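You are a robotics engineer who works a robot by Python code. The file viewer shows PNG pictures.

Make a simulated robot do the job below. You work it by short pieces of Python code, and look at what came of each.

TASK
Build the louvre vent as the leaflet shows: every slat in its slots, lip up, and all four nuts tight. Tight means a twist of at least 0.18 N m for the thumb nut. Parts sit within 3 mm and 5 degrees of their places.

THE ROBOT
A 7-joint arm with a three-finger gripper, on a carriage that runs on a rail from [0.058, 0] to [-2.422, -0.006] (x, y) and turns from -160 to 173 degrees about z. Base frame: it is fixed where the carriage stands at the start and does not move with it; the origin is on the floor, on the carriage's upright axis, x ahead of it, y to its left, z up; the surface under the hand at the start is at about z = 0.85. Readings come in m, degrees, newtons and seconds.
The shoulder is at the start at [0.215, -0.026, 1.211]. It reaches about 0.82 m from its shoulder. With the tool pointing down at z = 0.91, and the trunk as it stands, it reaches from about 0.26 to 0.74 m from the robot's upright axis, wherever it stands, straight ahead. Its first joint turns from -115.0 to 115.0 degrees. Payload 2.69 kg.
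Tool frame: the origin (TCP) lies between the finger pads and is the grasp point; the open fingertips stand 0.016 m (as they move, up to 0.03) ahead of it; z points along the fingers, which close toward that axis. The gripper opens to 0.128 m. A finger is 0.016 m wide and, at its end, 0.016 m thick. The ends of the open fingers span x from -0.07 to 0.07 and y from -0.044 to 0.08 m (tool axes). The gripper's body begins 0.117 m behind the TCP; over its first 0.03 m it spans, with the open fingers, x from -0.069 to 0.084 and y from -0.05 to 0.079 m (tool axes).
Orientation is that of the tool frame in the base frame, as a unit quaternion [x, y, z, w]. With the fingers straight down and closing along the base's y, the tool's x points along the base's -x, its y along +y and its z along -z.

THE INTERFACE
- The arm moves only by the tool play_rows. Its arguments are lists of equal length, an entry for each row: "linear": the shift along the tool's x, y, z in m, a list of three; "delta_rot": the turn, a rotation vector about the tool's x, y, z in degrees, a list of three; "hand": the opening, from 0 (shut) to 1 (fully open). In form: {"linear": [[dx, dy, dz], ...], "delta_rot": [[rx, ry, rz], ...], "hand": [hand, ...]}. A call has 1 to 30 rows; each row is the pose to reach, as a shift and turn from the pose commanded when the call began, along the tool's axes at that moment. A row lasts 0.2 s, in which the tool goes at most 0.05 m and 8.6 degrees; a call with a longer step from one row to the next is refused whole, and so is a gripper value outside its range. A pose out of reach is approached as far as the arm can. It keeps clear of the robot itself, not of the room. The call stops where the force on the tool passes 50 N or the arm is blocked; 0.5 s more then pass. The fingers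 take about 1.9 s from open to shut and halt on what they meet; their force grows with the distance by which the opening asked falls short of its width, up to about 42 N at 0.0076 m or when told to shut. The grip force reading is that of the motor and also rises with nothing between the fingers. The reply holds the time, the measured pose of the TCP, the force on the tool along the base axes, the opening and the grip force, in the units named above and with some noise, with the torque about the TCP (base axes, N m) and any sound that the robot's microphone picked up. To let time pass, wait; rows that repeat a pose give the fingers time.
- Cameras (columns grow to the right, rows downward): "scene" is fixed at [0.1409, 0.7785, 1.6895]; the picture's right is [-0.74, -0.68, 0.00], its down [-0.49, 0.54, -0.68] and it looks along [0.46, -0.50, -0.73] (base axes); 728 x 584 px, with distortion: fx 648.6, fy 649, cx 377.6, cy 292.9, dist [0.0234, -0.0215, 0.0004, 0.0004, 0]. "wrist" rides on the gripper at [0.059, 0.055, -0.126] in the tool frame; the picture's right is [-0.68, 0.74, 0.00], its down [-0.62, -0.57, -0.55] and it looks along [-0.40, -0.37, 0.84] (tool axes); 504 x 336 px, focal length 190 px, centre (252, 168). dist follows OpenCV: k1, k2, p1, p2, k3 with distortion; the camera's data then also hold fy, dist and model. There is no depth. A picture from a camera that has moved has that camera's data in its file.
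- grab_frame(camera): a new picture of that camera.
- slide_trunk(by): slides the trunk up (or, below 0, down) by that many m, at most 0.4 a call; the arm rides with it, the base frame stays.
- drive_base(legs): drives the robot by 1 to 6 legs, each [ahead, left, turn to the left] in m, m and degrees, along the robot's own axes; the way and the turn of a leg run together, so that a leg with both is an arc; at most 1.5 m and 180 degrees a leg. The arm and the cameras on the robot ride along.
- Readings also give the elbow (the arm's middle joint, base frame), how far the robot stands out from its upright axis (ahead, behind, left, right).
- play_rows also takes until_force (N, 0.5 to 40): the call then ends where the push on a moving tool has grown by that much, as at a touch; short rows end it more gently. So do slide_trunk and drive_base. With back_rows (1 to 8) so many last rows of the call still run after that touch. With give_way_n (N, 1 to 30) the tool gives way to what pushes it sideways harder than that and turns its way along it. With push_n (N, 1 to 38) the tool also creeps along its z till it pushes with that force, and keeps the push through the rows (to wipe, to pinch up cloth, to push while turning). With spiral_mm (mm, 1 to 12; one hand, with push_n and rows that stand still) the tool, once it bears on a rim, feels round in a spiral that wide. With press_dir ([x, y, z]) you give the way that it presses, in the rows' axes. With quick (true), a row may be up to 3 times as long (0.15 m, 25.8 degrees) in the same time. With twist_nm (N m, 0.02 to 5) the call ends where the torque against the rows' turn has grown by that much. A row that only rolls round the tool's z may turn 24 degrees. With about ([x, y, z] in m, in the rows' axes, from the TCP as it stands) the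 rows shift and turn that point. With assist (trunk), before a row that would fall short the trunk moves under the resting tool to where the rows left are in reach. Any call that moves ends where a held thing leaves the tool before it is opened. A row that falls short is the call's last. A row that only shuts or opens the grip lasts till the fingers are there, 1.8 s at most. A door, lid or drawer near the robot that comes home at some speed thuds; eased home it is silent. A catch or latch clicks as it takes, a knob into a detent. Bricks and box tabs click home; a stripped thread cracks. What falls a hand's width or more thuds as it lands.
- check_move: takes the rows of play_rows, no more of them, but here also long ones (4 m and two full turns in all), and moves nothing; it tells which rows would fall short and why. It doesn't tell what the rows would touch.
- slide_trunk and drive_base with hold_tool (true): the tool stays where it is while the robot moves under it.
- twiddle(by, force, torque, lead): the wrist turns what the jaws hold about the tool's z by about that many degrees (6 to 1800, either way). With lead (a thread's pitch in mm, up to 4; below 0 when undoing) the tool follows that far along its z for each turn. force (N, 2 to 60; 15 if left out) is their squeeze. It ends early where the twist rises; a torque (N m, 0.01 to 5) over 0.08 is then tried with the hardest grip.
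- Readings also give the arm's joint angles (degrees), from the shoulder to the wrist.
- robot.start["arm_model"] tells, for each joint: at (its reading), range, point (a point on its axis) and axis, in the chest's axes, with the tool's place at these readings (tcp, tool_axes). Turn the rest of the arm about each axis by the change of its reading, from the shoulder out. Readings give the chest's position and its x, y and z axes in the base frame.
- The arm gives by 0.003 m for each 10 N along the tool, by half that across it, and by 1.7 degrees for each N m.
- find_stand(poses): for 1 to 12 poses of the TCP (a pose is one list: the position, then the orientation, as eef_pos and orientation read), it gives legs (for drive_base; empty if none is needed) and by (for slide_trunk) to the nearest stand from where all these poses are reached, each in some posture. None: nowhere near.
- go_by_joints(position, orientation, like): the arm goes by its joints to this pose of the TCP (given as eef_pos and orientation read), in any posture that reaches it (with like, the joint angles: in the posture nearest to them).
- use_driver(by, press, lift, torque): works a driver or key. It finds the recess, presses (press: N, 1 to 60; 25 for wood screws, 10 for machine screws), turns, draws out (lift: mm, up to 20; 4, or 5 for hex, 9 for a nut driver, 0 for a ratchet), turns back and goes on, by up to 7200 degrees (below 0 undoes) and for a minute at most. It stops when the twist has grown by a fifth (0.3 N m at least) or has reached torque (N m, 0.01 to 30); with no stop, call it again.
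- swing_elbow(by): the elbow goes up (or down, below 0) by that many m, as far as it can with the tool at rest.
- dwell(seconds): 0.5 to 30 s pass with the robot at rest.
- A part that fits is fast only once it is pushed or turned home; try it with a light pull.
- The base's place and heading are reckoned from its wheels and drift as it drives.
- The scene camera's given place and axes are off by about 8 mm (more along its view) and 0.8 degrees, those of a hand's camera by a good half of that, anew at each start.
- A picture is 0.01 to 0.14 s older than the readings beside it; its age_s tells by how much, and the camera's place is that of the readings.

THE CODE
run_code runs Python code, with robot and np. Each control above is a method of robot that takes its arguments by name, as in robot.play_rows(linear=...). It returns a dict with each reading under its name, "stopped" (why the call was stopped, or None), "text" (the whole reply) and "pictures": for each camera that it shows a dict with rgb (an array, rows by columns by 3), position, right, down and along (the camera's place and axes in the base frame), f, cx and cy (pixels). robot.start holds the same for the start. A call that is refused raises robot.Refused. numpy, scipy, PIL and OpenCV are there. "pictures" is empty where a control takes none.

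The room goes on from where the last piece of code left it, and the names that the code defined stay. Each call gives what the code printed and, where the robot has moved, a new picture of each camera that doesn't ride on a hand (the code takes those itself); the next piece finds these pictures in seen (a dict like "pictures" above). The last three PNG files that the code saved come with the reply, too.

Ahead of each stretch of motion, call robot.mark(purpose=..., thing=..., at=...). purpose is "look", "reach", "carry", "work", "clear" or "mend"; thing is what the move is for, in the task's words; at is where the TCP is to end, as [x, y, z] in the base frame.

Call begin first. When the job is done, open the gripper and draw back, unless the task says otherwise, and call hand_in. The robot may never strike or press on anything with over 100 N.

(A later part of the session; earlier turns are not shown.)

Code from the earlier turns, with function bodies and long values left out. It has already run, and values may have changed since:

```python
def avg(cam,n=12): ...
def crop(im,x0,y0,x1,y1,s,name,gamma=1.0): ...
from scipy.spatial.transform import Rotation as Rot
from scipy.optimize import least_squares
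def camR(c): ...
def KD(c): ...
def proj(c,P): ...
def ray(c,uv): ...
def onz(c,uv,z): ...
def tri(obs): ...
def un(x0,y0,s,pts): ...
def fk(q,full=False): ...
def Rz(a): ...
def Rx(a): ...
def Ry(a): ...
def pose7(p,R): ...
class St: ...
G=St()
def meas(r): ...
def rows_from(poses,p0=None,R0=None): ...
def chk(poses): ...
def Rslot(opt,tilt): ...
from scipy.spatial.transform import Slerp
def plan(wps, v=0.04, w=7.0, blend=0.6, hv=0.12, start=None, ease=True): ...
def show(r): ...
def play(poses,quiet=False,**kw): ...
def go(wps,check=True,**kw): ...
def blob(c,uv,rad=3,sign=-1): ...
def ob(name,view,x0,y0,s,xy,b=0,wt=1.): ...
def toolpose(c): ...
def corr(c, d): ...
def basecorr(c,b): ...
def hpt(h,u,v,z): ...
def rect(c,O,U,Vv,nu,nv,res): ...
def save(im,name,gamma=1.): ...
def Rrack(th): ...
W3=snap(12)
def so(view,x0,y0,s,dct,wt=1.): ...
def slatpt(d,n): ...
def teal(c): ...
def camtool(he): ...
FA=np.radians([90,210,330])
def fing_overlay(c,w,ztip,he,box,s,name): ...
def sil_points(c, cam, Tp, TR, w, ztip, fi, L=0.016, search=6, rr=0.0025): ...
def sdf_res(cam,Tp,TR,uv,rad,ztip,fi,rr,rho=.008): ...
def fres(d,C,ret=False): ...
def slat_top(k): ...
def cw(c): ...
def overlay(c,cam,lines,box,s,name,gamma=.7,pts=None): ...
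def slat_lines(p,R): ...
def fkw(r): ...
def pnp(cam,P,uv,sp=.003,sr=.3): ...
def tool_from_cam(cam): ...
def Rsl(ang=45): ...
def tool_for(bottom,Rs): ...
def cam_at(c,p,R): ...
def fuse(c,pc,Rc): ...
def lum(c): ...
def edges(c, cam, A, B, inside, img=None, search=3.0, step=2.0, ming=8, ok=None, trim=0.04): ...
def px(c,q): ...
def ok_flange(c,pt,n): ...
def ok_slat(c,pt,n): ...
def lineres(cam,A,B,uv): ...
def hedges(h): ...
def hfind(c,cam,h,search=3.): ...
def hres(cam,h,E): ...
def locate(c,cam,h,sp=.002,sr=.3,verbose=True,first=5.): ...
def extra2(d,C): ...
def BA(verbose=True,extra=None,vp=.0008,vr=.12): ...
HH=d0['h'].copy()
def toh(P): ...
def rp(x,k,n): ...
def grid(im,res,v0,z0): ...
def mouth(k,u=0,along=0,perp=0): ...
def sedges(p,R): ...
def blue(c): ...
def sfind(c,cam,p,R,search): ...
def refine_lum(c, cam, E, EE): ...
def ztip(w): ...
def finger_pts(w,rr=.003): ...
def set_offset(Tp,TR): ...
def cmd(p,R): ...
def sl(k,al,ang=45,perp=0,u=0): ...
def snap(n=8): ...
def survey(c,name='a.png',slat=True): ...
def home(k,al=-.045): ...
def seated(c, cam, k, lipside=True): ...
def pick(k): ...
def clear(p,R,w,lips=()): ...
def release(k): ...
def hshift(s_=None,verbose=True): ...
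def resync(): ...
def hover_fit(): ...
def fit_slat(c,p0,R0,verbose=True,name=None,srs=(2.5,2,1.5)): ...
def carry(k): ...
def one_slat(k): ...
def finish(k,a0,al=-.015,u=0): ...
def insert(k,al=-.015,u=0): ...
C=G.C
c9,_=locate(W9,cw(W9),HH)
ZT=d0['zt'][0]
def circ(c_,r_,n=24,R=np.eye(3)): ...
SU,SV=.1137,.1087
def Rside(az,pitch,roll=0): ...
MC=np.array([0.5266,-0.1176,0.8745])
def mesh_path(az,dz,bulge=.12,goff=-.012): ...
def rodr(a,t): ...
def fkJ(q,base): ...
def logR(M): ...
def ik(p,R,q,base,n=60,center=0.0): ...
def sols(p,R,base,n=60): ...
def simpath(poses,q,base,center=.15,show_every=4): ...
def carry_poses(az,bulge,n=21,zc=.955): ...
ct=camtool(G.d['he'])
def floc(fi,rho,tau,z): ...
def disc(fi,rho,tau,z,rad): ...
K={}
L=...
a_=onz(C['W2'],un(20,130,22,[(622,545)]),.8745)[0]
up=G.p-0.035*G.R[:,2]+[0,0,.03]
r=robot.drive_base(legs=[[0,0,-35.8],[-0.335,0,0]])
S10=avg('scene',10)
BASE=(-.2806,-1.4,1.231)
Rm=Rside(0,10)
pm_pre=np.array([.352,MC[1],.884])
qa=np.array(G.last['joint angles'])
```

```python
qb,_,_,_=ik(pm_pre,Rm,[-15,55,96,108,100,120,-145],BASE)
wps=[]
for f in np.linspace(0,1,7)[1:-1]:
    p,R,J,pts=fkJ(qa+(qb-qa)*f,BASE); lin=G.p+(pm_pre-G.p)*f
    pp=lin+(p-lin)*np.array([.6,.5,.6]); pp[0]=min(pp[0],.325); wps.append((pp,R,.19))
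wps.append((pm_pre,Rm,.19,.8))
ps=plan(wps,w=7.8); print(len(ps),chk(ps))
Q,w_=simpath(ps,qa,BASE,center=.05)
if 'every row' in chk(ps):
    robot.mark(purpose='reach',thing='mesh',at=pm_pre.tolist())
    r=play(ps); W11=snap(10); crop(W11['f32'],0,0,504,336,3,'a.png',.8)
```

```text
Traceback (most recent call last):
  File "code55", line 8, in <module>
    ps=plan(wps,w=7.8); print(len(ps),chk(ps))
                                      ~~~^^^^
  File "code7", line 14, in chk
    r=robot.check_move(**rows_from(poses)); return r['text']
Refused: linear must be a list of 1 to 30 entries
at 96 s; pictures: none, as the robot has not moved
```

```python
def sub(ps): return ps if len(ps)<=30 else [ps[i] for i in np.linspace(0,len(ps)-1,30).round().astype(int)]
def steps(ps):
    P=[(G.p,G.R)]+[(p,R) for p,R,h in ps]
    return max(np.linalg.norm(b[0]-a[0]) for a,b in zip(P,P[1:])),max(np.degrees(Rot.from_matrix(a[1].T@b[1]).magnitude()) for a,b in zip(P,P[1:]))
wps[-1]=(pm_pre,Rm,.19)
ps=plan(wps,w=8.5,blend=.4); print(len(ps),steps(ps),chk(sub(ps)))
Q,w_=simpath(ps,qa,BASE,center=.05)
```

```text
29 (np.float64(0.019754065938326962), np.float64(8.500000000000023)) would fall short: row 22, 23, 24, 25, 26, 27, 28, 29 (row 22: the arm can't take that pose from this posture; short by 0.014 m and 292.0 degrees; another posture of the arm reaches the last pose; with assist the robot looks for a place from which the rows are in reach)
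   0 [  14.  -14.   42.  109.  -42.   57. -142.] el [ 0.15 -0.05  1.42] wr [ 0.29 -0.05  1.24] e 0.0 sv 0.073
   4 [  16.   -8.   55.   93.  -28.   80. -149.] el [ 0.18 -0.09  1.37] wr [ 0.33 -0.11  1.19] e 0.0 sv 0.071
   8 [  20.   -4.   67.   80.  -17.  100. -148.] el [ 0.19 -0.14  1.31] wr [ 0.34 -0.19  1.13] e 0.0 sv 0.063
   12 [  24.   -1.   77.   75.   -1.  110. -142.] el [ 0.18 -0.19  1.26] wr [ 0.31 -0.25  1.07] e 0.0 sv 0.06
   16 [  26.    5.   83.   81.   22.  106. -136.] el [ 0.16 -0.23  1.23] wr [ 0.24 -0.28  1.02] e 0.0 sv 0.069
   20 [  23.   15.   88.   96.   49.  102. -141.] el [ 0.15 -0.25  1.21] wr [ 0.16 -0.26  0.97] e 0.0 sv 0.085
   24 [  13.   31.   95.  109.   70.  112. -155.] el [ 0.13 -0.24  1.17] wr [ 0.09 -0.2   0.95] e 0.0 sv 0.095
   28 [  -7.   49.   99.  111.   91.  127. -156.] el [ 0.14 -0.18  1.15] wr [ 0.08 -0.12  0.93] e 0.0 sv 0.084
at 96 s; pictures: scene
```

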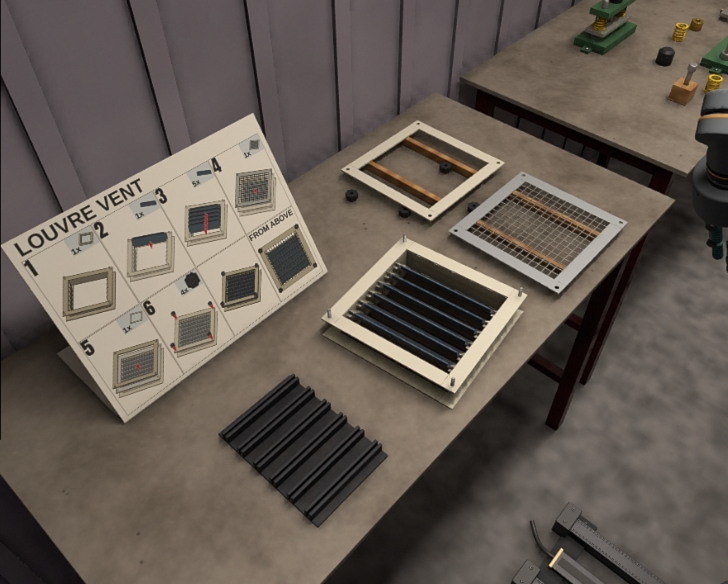

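```python
def rows_from(poses,p0=None,R0=None):
    p0=G.p if p0 is None else p0; R0=G.R if R0 is None else R0
    lin=[(R0.T@(np.array(p)-p0)).tolist() for p,R,h in poses]; rot=[];last=np.zeros(3)
    for p,R,h in poses:
        v=np.degrees(Rot.from_matrix(R0.T@R).as_rotvec()); n=np.linalg.norm(v)
        if n>60:
            v2=v*(1-360/n)
            if np.linalg.norm(v2-last)<np.linalg.norm(v-last): v=v2
        rot.append(v.tolist()); last=v
    return dict(linear=lin,delta_rot=rot,hand=[float(np.clip(h,0,1)) for p,R,h in poses])
rr_=np.array(rows_from(ps)['delta_rot']); print(np.linalg.norm(np.diff(rr_,axis=0),axis=1).round(1),np.linalg.norm(rr_[-1]))
t=chk(ps); print(t)
if 'every row' in t:
    robot.mark(purpose='reach',thing='mesh',at=pm_pre.tolist())
    try:
        r=play(ps); W11=snap(10); crop(W11['f32'],0,0,504,336,3,'a.png',.8)
    except robot.Refused as e: print('refused',e)
```

```text
[8.  8.5 8.5 8.5 8.1 8.5 8.5 8.5 8.1 8.5 8.5 8.1 8.5 8.5 8.5 8.1 8.6 8.6 8.6 8.3 8.8 8.8 8.5 9.3 9.6 9.8 9.4 6.3] 232.7391657209577
every row is in reach
t 102.5 p [0.3519, -0.1188, 0.8837] F [-0.2, 0.3, 0.6] T [0.02, -0.02, 0.01] w 0.024 gf 0.0 q [-3.2, 42.6, 99.5, 112.4, 90.4, 131.6, -158.7] stop None
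   | joints allow a turn about the tool's z of: [340.0, -80.0]
   err mm [-0.1 -1.2 -0.3] deg [ 0.27  0.04 -0.2 ]
at 102 s; pictures: scene, a.png
```

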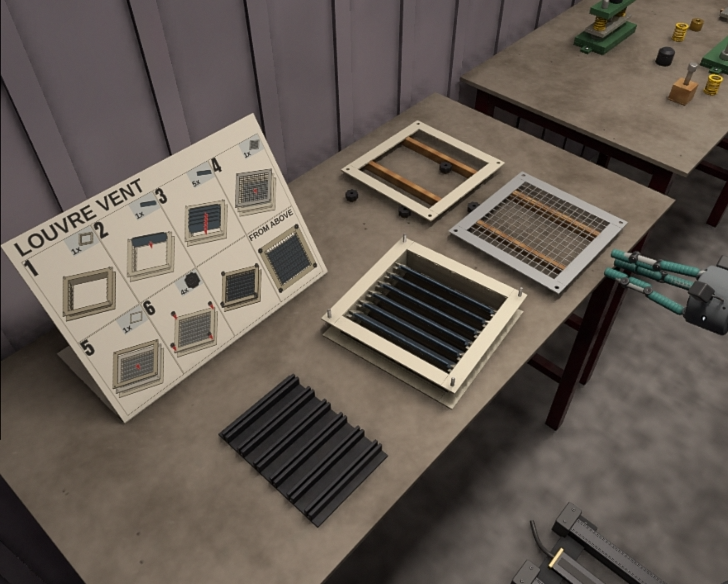

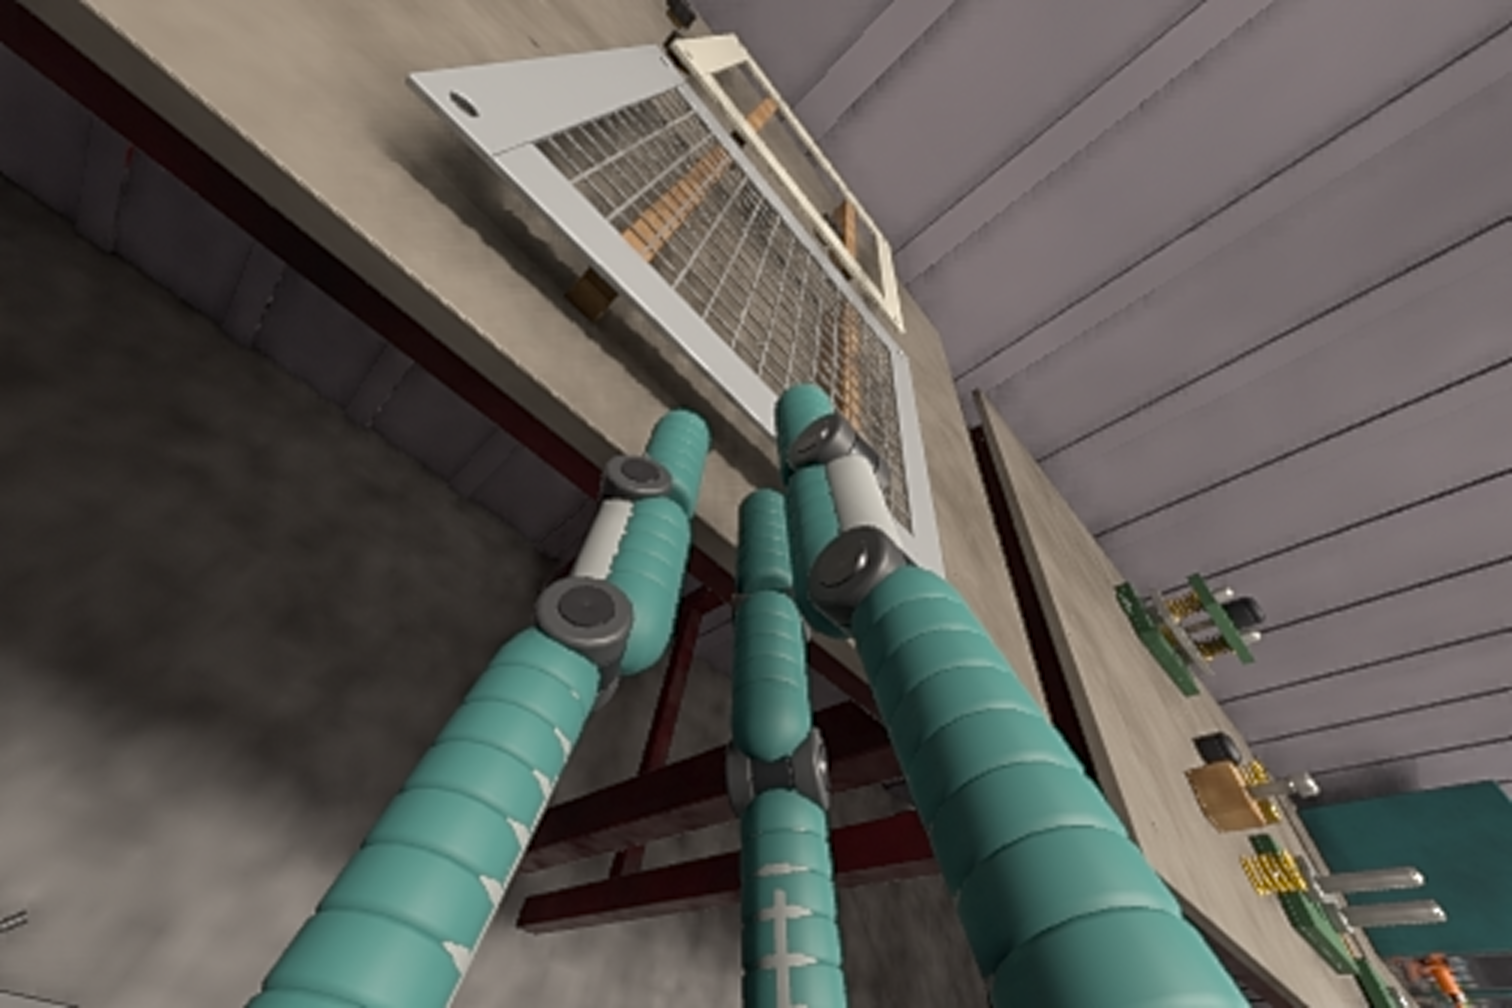

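```python
PA,PB,PW,PT_=.1237,.1187,.024,.003
def plate_edges(p,R,cam,bar=PW):
    # top-face edges, plus the lower edge where a side face shows; (A,B,inside,kind)
    f=lambda *a:p+R@np.array(a,float); E=[]; cp=R.T@(np.array(cam['position'])-p)
    for a,b,ins in ((PA,PB,-1),(PA-bar,PB-bar,1)):
        for s in(1,-1):
            vis=(s*cp[0]-a)*(-ins)>0; E.append((np.array([s*a,-b,0.]),np.array([s*a,b,0.]),np.array([s*(a+ins*.01),0,0.]),vis))
            vis=(s*cp[1]-b)*(-ins)>0; E.append((np.array([-a,s*b,0.]),np.array([a,s*b,0.]),np.array([0,s*(b+ins*.01),0.]),vis))
    return E
def plate_lines(p,R,holes=True):
    L=[]
    for a,b in ((PA,PB),(PA-PW,PB-PW)): L.append(np.array([[a,b,0],[-a,b,0],[-a,-b,0],[a,-b,0],[a,b,0]])@R.T+p)
    if holes:
        for sa in(1,-1):
            for sb in(1,-1): L.append(circ(p+R@[sa*SU,sb*SV,0],.0037,R=R))
    return L
def ok_grey(c,pt,n):
    a,b=px(c,pt+2.*n),px(c,pt-2.5*n)
    return a.mean()>110 and abs(a[0]-a[2])<16 and b[1]<b[0]+6 and b.mean()<a.mean()-15
def pfind(c,cam,p,R,search,ok,skip=()):
    out=[]
    for i,(A,B,I,vis) in enumerate(plate_edges(p,R,cam)):
        if i in skip: continue
        uv=edges(c,cam,p+R@A,p+R@B,p+R@I,search=search,ok=ok,step=2.,ming=8)
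        if len(uv)>4: out.append((i,A,B,uv,vis))
    return out
RM0=Rz(90.04); PM0=MC.copy()   # plate frame: first axis along the long side
cam=cw(W11)
# corners by hand first
P=[PM0+RM0@np.array(x) for x in ([PA,PB,0],[PA-PW,PB-PW,0],[PA,-PB,0],[-PA,-PB,0],[SU,SV,0])]
print(np.array(P)); uv=un(0,0,3,[(412,73),(533,142),(657,45),(908,354),(462,103)])
c2,e=pnp(cam,P,uv,sp=.01,sr=1.); print(e,tool_from_cam(c2)[0],np.degrees(Rot.from_matrix(tool_from_cam(c2)[1]@G.R.T).as_rotvec()))
overlay(W11,c2,plate_lines(PM0,RM0),(120,0,330,200),7,'a.png',1.)
crop(W11['f32'],125,10,225,115,12,'b.png',.8)
S11=avg('scene',8)
```

```text
[[ 0.4078  0.006   0.8745]
 [ 0.4318 -0.018   0.8745]
 [ 0.6452  0.0062  0.8745]
 [ 0.6454 -0.2412  0.8745]
 [ 0.4178 -0.004   0.8745]]
0.5844014041365245 [ 0.3457 -0.118   0.8865] [ 0.5671  0.2379 -0.0618]
at 102 s; pictures: a.png, b.png
```

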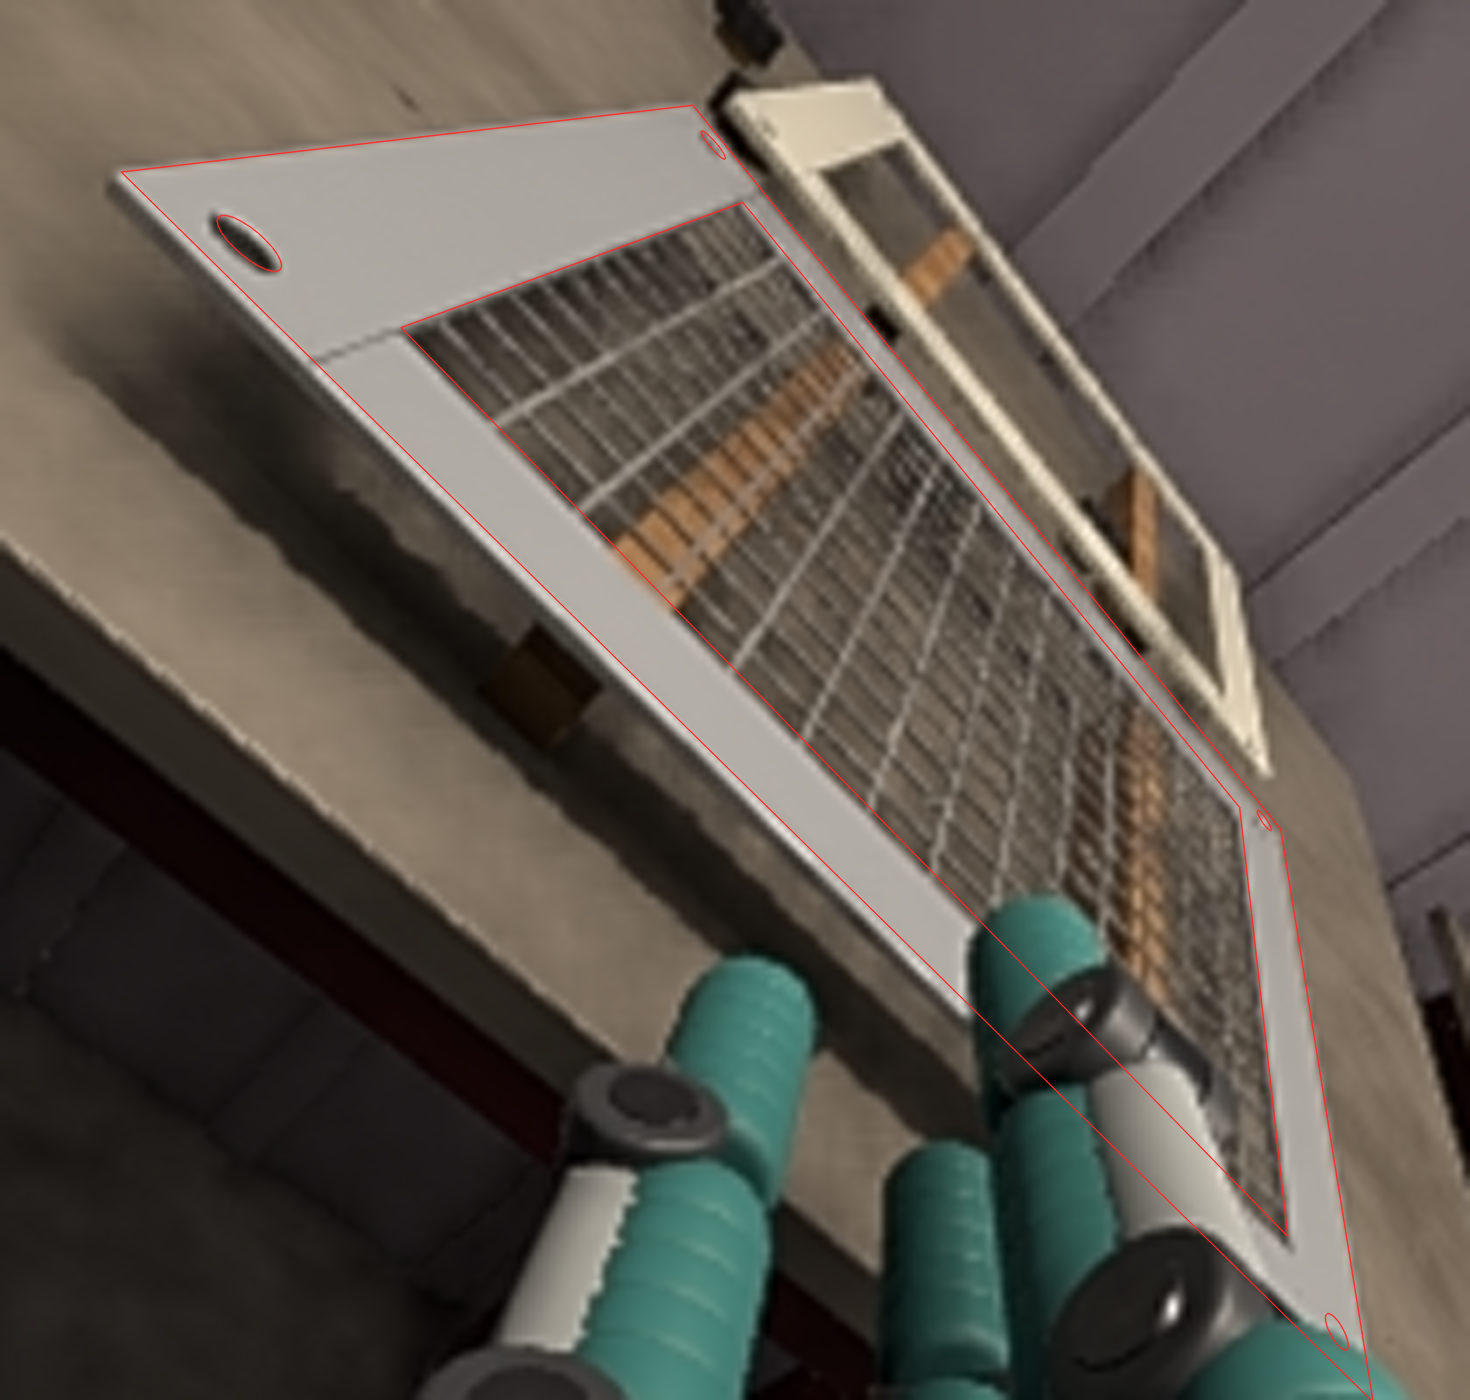

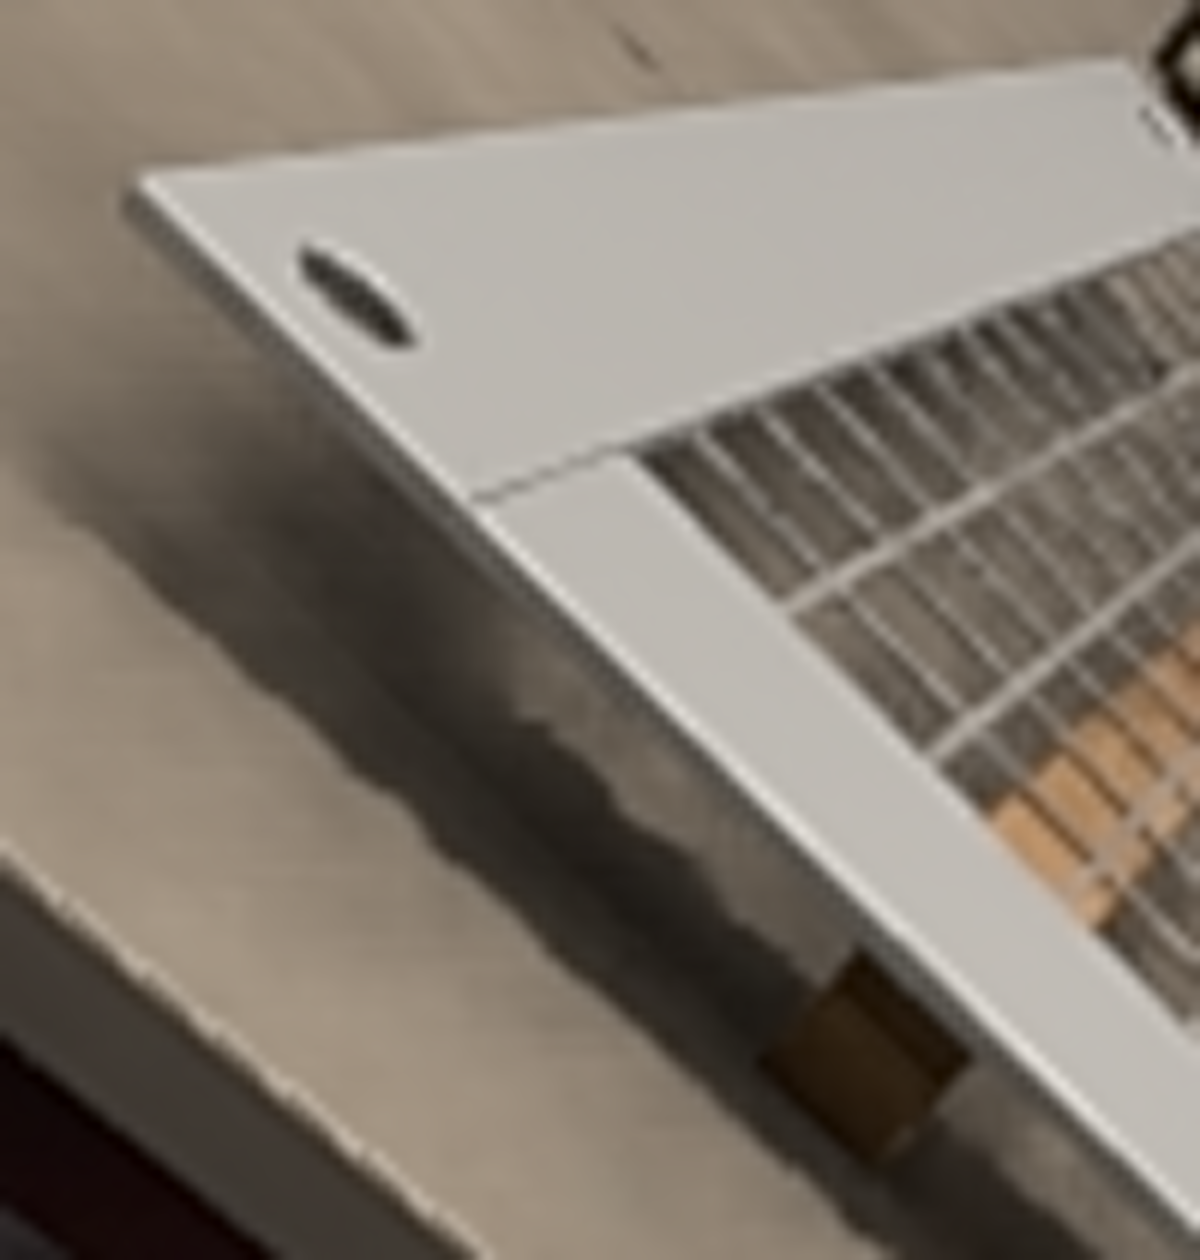

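```python
def pres(cam,p,R,F): return np.concatenate([lineres(cam,p+R@A,p+R@B,uv) for i,A,B,uv,vis in F]+[np.zeros(0)])
def locate_plate(c,cam,p,R,ok,sp=.005,sr=.5,srs=(3,2,1.5),skip=()):
    c2=cam
    for s_ in srs:
        F=pfind(c,c2,p,R,s_,ok,skip)
        s=least_squares(lambda x:np.r_[pres(corr(cam,x),p,R,F)/.5,x[:3]/sp,x[3:]/np.radians(sr)],np.zeros(6),loss='cauchy',f_scale=1.5,x_scale='jac'); c2=corr(cam,s.x)
    print('edges',[(f[0],len(f[3]),np.median(pres(c2,p,R,[f])).round(2)) for f in F]); return c2
c3=locate_plate(W11,c2,PM0,RM0,ok_grey)
Tp,TR=tool_from_cam(c3); print(Tp,np.degrees(Rot.from_matrix(TR@G.R.T).as_rotvec()))
print('batten foot',onz(c3,un(125,10,12,[(757,1060),(875,1162)]),ZT),'table edge',onz(c3,un(125,10,12,[(5,860),(480,1250)]),ZT))
def finger_lines(Tp,TR,w):
    L=[]
    for fi in range(3):
        r_=w/2+.008; zt_=ztip(w)
        for rad,z in ((.004,zt_),(.008,zt_-.004),(.008,zt_-.03)): L.append(circ(floc(fi,r_,0,z),rad)@TR.T+Tp)
    return L
overlay(S11,C['S'],finger_lines(Tp,TR,.024),(595,235,675,305),14,'a.png',.7)
F=pfind(S10,C['S'],PM0,RM0,2,ok_grey); print([(f[0],len(f[3]),np.median(pres(C['S'],PM0,RM0,[f])).round(2)) for f in F])
```

```text
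edges [(0, 36, np.float64(-0.03)), (1, 66, np.float64(-0.16)), (2, 35, np.float64(-0.04)), (3, 56, np.float64(0.13)), (4, 23, np.float64(0.01)), (5, 49, np.float64(0.34)), (6, 28, np.float64(0.06)), (7, 49, np.float64(-0.27))]
[ 0.3506 -0.1162  0.8855] [ 0.0991  0.0015 -0.3856]
batten foot [[ 0.4192 -0.0515  0.8517]
 [ 0.4201 -0.0631  0.8517]] table edge [[ 0.3771 -0.0155  0.8517]
 [ 0.3777 -0.0483  0.8517]]
[(0, 55, np.float64(0.45)), (1, 43, np.float64(-0.08)), (2, 51, np.float64(0.4)), (3, 42, np.float64(-0.04)), (4, 44, np.float64(0.3)), (5, 35, np.float64(-0.01)), (6, 42, np.float64(0.49)), (7, 34, np.float64(-0.26))]
at 102 s; pictures: a.png
```

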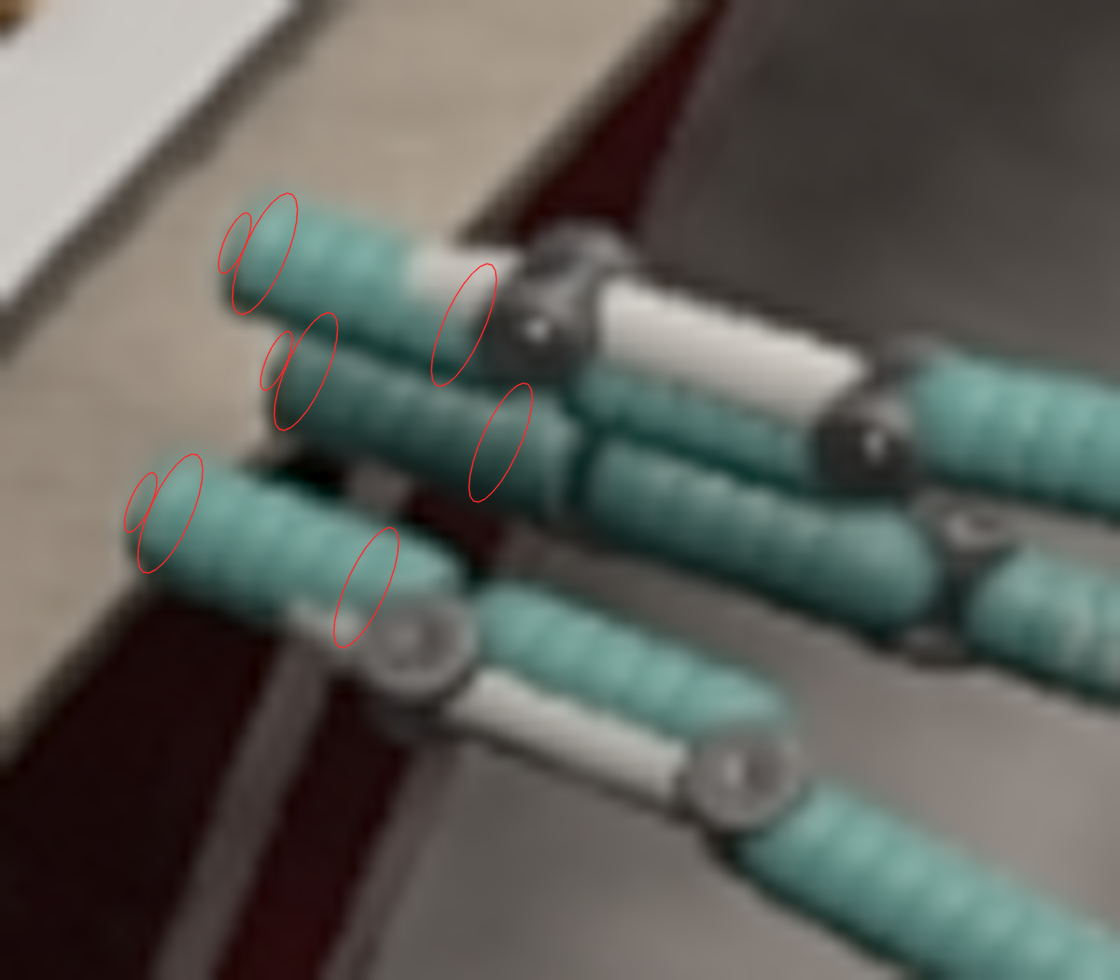

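```python
G.p,G.R=Tp,TR
tgt=np.array([.401,MC[1],.8748])
robot.mark(purpose='reach',thing='mesh',at=tgt.tolist())
r=go([([.369,MC[1],.8748],Rm,.19),(tgt,Rm,.19)],v=.005,until_force=4.,blend=.4)
W12=snap(8); c3=locate_plate(W12,cw(W12),PM0,RM0,ok_grey,srs=(4,2,1.5)); Tp,TR=tool_from_cam(c3); print(Tp,np.degrees(Rot.from_matrix(TR@G.R.T).as_rotvec()))
overlay(W12,c3,plate_lines(PM0,RM0),(90,0,350,230),6,'a.png',1.)
S12=avg('scene',6);F=pfind(S12,C['S'],PM0,RM0,2,ok_grey); print([(f[0],len(f[3]),np.median(pres(C['S'],PM0,RM0,[f])).round(2)) for f in F])
```

```text
t 105.3 p [0.4028, -0.1194, 0.8724] F [-0.2, 0.5, 0.0] T [-0.04, 0.01, 0.0] w 0.024 gf 0.6 q [-2.2, 33.0, 99.0, 102.6, 105.8, 121.6, -143.3] stop None
   | joints allow a turn about the tool's z of: [310.0, -30.0]
   err mm [ 1.8 -1.8 -2.4] deg [ 0.13 -0.02  0.22]
edges [(0, 53, np.float64(-0.08)), (1, 72, np.float64(-0.14)), (2, 36, np.float64(-0.02)), (3, 64, np.float64(0.17)), (4, 32, np.float64(0.12)), (5, 54, np.float64(0.28)), (6, 31, np.float64(0.09)), (7, 55, np.float64(-0.27))]
[ 0.4013 -0.1174  0.8744] [-0.0609 -0.0084  0.0619]
[(0, 55, np.float64(0.45)), (1, 30, np.float64(-0.09)), (2, 51, np.float64(0.41)), (3, 42, np.float64(-0.04)), (4, 44, np.float64(0.3)), (5, 28, np.float64(-0.0)), (6, 42, np.float64(0.49)), (7, 34, np.float64(-0.27))]
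at 105 s; pictures: scene, a.png
```

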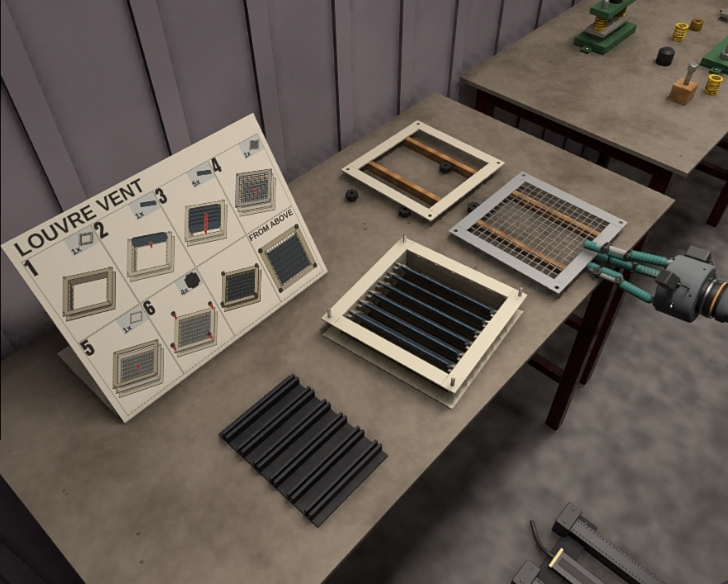

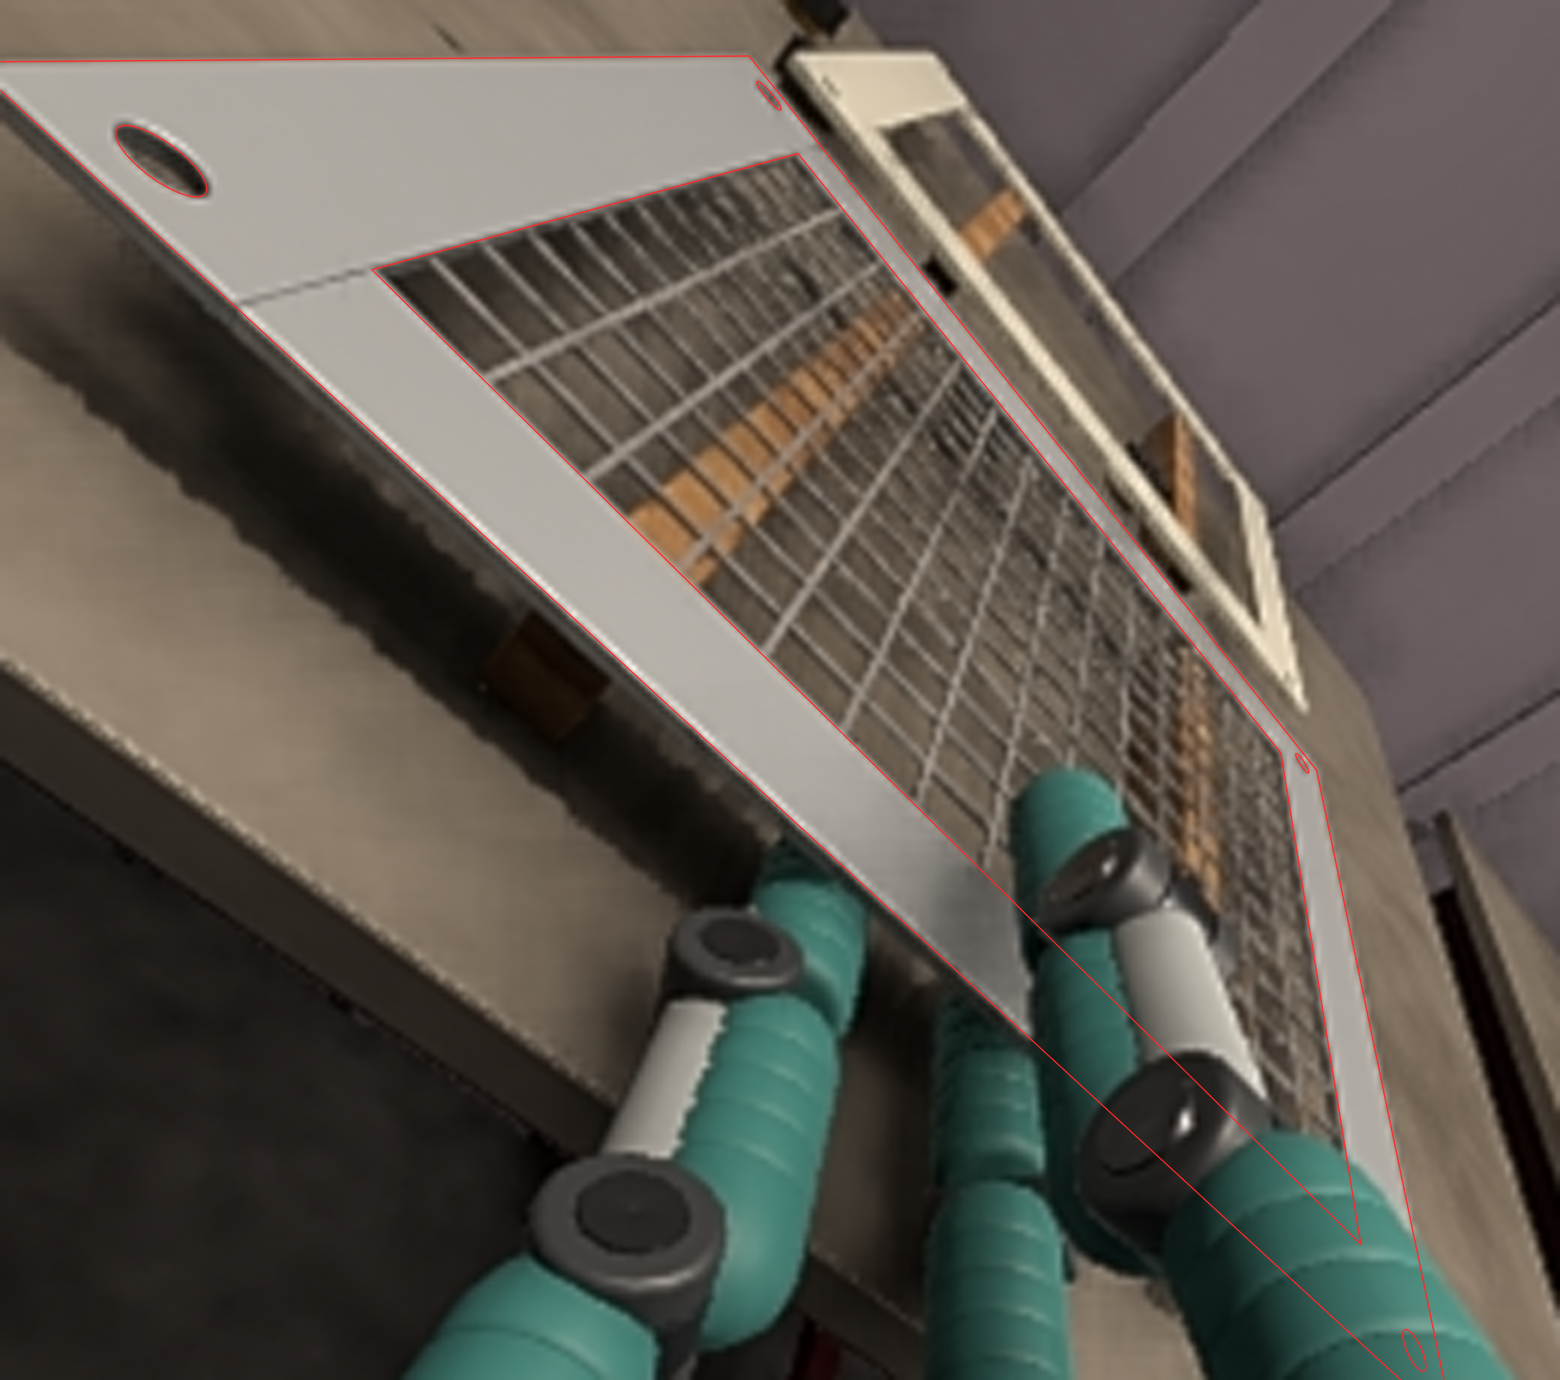

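```python
R2=Rside(0,2); p2=np.array([.4008,MC[1],.8782])
ps=[(G.p+[0,0,.0015],Rside(0,7),.16),(G.p+[0,0,.003],Rside(0,4),.13),(p2,R2,.11),(p2,R2,.11),(p2,R2,0.)]
r=play(ps)
assert r['stopped'] is None and r['grip_width']>.004
pl=p2+[0,0,.075]
robot.mark(purpose='carry',thing='mesh',at=pl.tolist())
r=go([(p2+[0,0,.025],R2,0,.4),(pl,R2,0)],v=.022)
W13=snap(8); S13=avg('scene',8)
crop(W13['f32'],60,0,360,230,5,'a.png',1.)
```

```text
t 107.2 p [0.401, -0.1189, 0.8764] F [-0.5, 0.0, 0.0] T [-0.02, -0.18, 0.01] w 0.0094 gf 41.9 q [-3.4, 35.6, 106.2, 92.8, 97.3, 130.8, -148.4] stop None
   | mean force: [0.04, -0.17, -0.45]
   | joints allow a turn about the tool's z of: [320.0, -100.0]
   err mm [ 0.2 -1.3 -1.8] deg [-0.11 -0.05  0.23]
t 109.3 p [0.4002, -0.119, 0.9516] F [-0.1, 0.7, -1.1] T [0.02, 0.29, -0.01] w 0.0091 gf 41.7 q [-7.2, 41.8, 90.8, 112.0, 92.1, 134.4, -153.9] stop None
   | joints allow a turn about the tool's z of: [330.0, -110.0]
   err mm [-0.6 -1.4 -1.6] deg [-0.11  0.41  0.23]
at 109 s; pictures: scene, a.png
```

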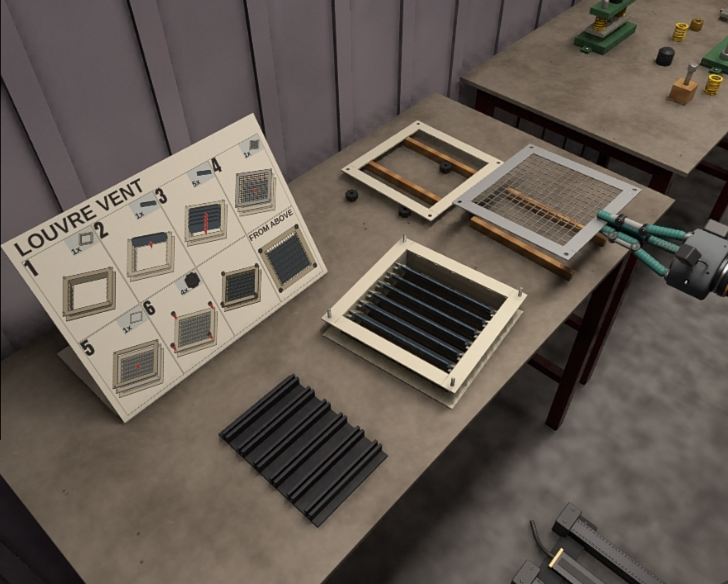

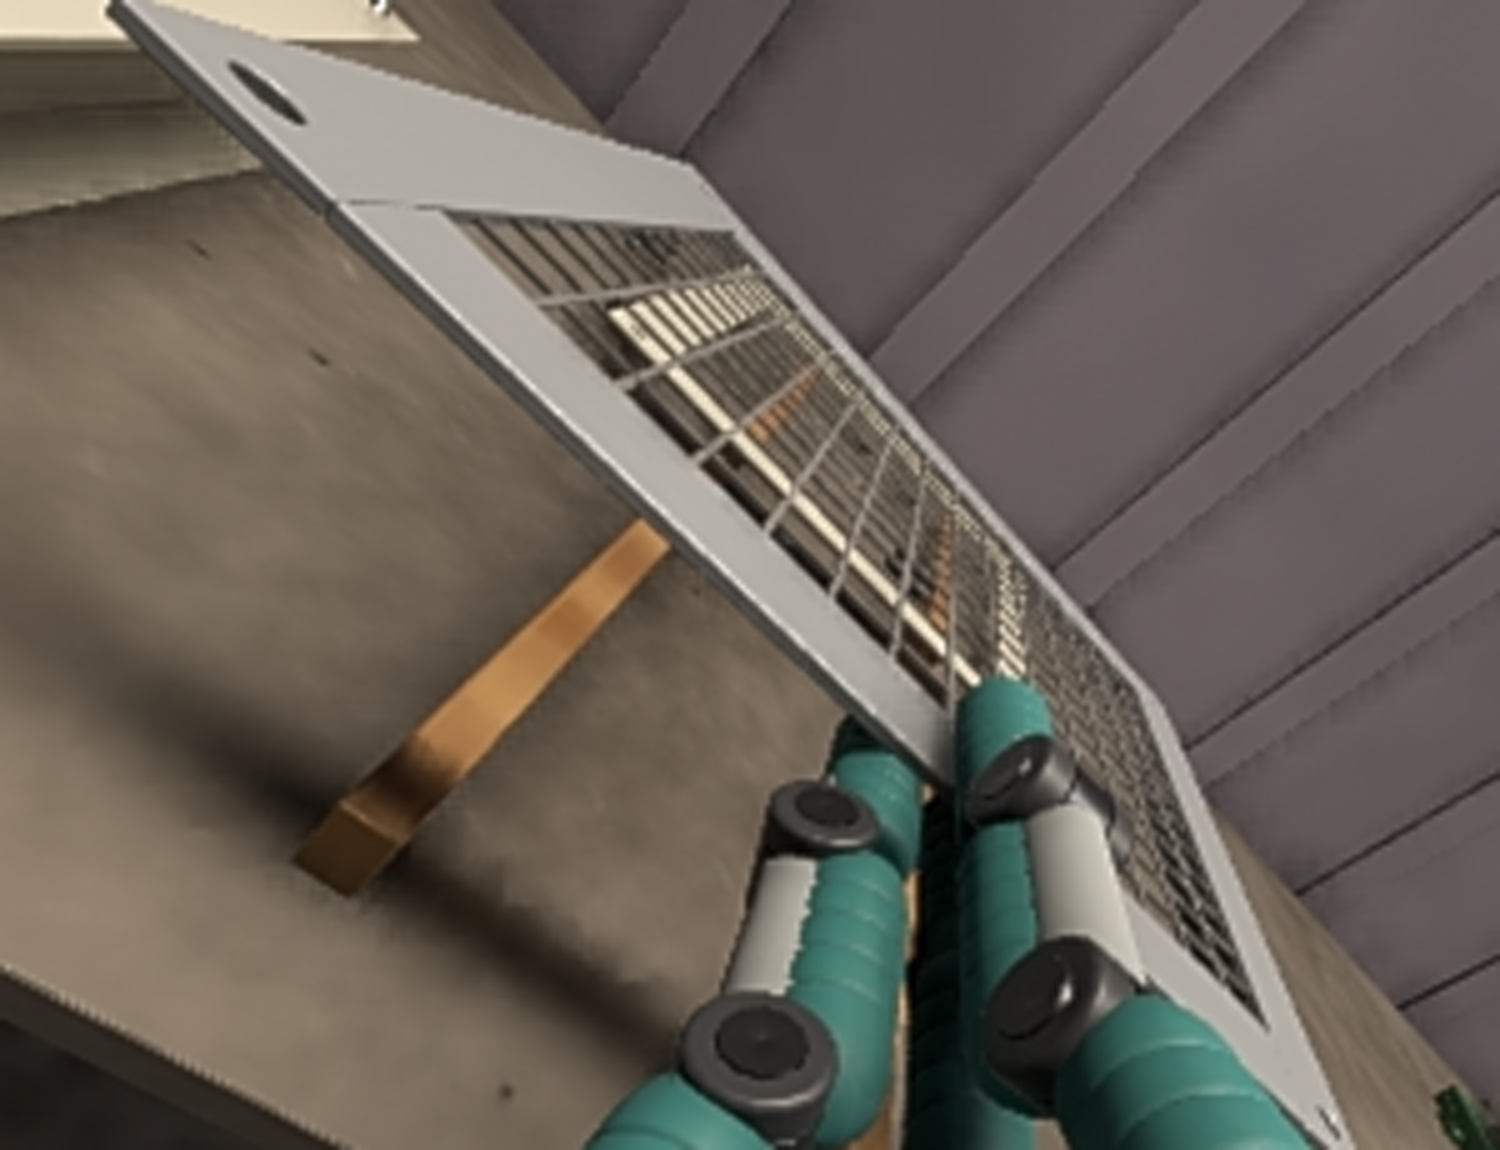

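```python
def fit_plate(views,p0,R0,ok,sp=(.005,.005,.005),sr=(2,2,2),srs=(4,2,1.5),verbose=True):
    # views: list of (picture, camera, sigma px); pose of the plate in the cameras' frame
    x=np.zeros(6); pr=lambda x:(p0+R0@x[:3],R0@Rot.from_rotvec(x[3:]).as_matrix())
    for s_ in srs:
        Fs=[pfind(c,cam,*pr(x),s_,ok) for c,cam,sg in views]
        s=least_squares(lambda x:np.concatenate([pres(cam,*pr(x),F)/sg for (c,cam,sg),F in zip(views,Fs)]+[x[:3]/sp,x[3:]/np.radians(sr)]),x,loss='soft_l1',f_scale=1.,x_scale='jac'); x=s.x
    p,R=pr(x)
    if verbose:
        for (c,cam,sg),F in zip(views,Fs): print('edges',[(f[0],len(f[3]),float(np.median(pres(cam,p,R,[f])).round(2))) for f in F])
    return p,R
# plate in tool frame: a = tool x, b = -tool z, up = tool y
RPT=np.c_[[1,0,0],[0,0,-1],[0,1,0]].astype(float)
pp,Rp=fit_plate([(W13,ct,.5)],np.array([0,.0047,.007+PB]),RPT,ok_grey,srs=(6,3,1.5))
print(pp,np.degrees(Rot.from_matrix(Rp@RPT.T).as_rotvec()))
overlay(W13,ct,plate_lines(pp,Rp),(60,0,360,260),5,'a.png',1.)
pw,Rw=fit_plate([(S13,C['S'],.5)],G.p+G.R@pp,G.R@Rp,ok_grey,sp=(.003,.003,.003),sr=(1,1,1))
print(pw,G.p+G.R@pp,np.degrees(Rot.from_matrix(Rw@(G.R@Rp).T).as_rotvec()))
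G.pp,G.Rp=pp,Rp
def tool_plate(p,R): Rt=R@G.Rp.T; return np.array(p)-Rt@G.pp,Rt
def plate_target(pitch,far_gap,du=0,dv=0,yaw=0):
    # the far holes (at +v) lie over their studs, the underside far_gap above the flange there
    R=Rz(HH[2]+yaw)@Rx(-pitch)@Rz(180)
    hole=hpt(HH,du,SV+dv,HH[3]+far_gap)
    return hole-R@np.array([0,-SV,-PT_]),R
pt,Rt=tool_plate(*plate_target(5,.024)); print(pt,Rt)
BASE2=(.055,-1.4,1.231); dx=np.array([.3356,0,0])
pw0,Rw0=G.p+G.R@pp+dx,G.R@Rp
def carry_plate(pw0,Rw0,pw1,Rw1,n=8,lift=.012):
    s=Slerp([0,1],Rot.from_matrix(np.array([Rw0,Rw1]))); out=[]
    for f in np.linspace(0,1,n+1)[1:]:
        c_=pw0+(pw1-pw0)*np.array([1-(1-f)**1.6,f**1.3,f**3])+[0,0,lift*np.sin(np.pi*f)]
        out.append((*tool_plate(c_,s(f).as_matrix()),0))
    return out
cp=carry_plate(pw0,Rw0,*plate_target(5,.024))
Q,w_=simpath(cp,G.last['joint angles'],BASE2,center=.05,show_every=1)
for p,R,h in cp:
    cs=np.array([p+R@(pp+Rp@[a*PA,b*PB,0]) for a in(1,-1) for b in(1,-1)]); print(p,cs[np.argmax(cs[:,0]+cs[:,1])],cs[:,2].min().round(3))
```

```text
edges [(0, 36, -0.01), (1, 78, -0.22), (2, 45, -0.09), (3, 59, 0.15), (4, 26, -0.08), (5, 70, 0.41), (6, 33, 0.22), (7, 36, -0.38)]
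[0.0017 0.003  0.1244] [ 0.7581 -0.8535  0.0919]
edges [(0, 55, -0.06), (1, 34, 0.09), (2, 53, 0.0), (3, 14, -0.06), (4, 45, 0.06), (5, 30, -0.07), (6, 43, -0.02), (7, 35, 0.0)]
[ 0.5249 -0.1158  0.9493] [ 0.5252 -0.1159  0.9518] [-0.127  0.489  0.11 ]
[0.5638 0.0749 0.9392] [[-0.9907 -0.0105 -0.1359]
 [-0.1363  0.0732  0.988 ]
 [-0.0004  0.9973 -0.074 ]]
   0 [   1.   50.   90.  115.   72.  122. -155.] el [ 0.45 -0.24  1.19] wr [ 0.41 -0.18  0.97] e 0.0 sv 0.087
   1 [   9.   51.   89.  114.   60.  108. -148.] el [ 0.4  -0.28  1.2 ] wr [ 0.38 -0.23  0.97] e 0.0 sv 0.104
   2 [  15.   49.   87.  111.   49.  101. -140.] el [ 0.39 -0.31  1.21] wr [ 0.37 -0.27  0.98] e 0.0 sv 0.097
   3 [  17.   45.   86.  107.   39.   99. -133.] el [ 0.39 -0.31  1.22] wr [ 0.38 -0.29  0.98] e 0.0 sv 0.092
   4 [  17.   39.   86.  102.   31.  100. -128.] el [ 0.42 -0.3   1.22] wr [ 0.42 -0.3   0.98] e 0.0 sv 0.088
   5 [  16.   33.   87.   95.   25.  102. -124.] el [ 0.45 -0.27  1.21] wr [ 0.47 -0.29  0.98] e 0.0 sv 0.083
   6 [  13.   25.   89.   87.   21.  107. -121.] el [ 0.49 -0.22  1.2 ] wr [ 0.53 -0.25  0.97] e 0.0 sv 0.076
   7 [  10.   16.   94.   73.   17.  115. -117.] el [ 0.52 -0.16  1.18] wr [ 0.6  -0.2   0.96] e 0.0 sv 0.064
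[ 0.6789 -0.1229  0.9583] [0.8919 0.0497 0.9498] 0.95
[ 0.6318 -0.1172  0.9625] [0.8035 0.0966 0.9526] 0.953
[ 0.5952 -0.1039  0.965 ] [0.7176 0.1413 0.9536] 0.954
[ 0.5688 -0.0833  0.9653] [0.8205 0.0169 0.9545] 0.952
[ 0.5523 -0.0553  0.9628] [0.777  0.0958 0.9506] 0.949
[ 0.5455 -0.0197  0.9575] [0.7331 0.1756 0.9438] 0.942
[0.5486 0.0237 0.9495] [0.6905 0.2543 0.9344] 0.933
[0.5638 0.0749 0.9392] [0.6536 0.3302 0.9226] 0.923
at 109 s; pictures: a.png
```

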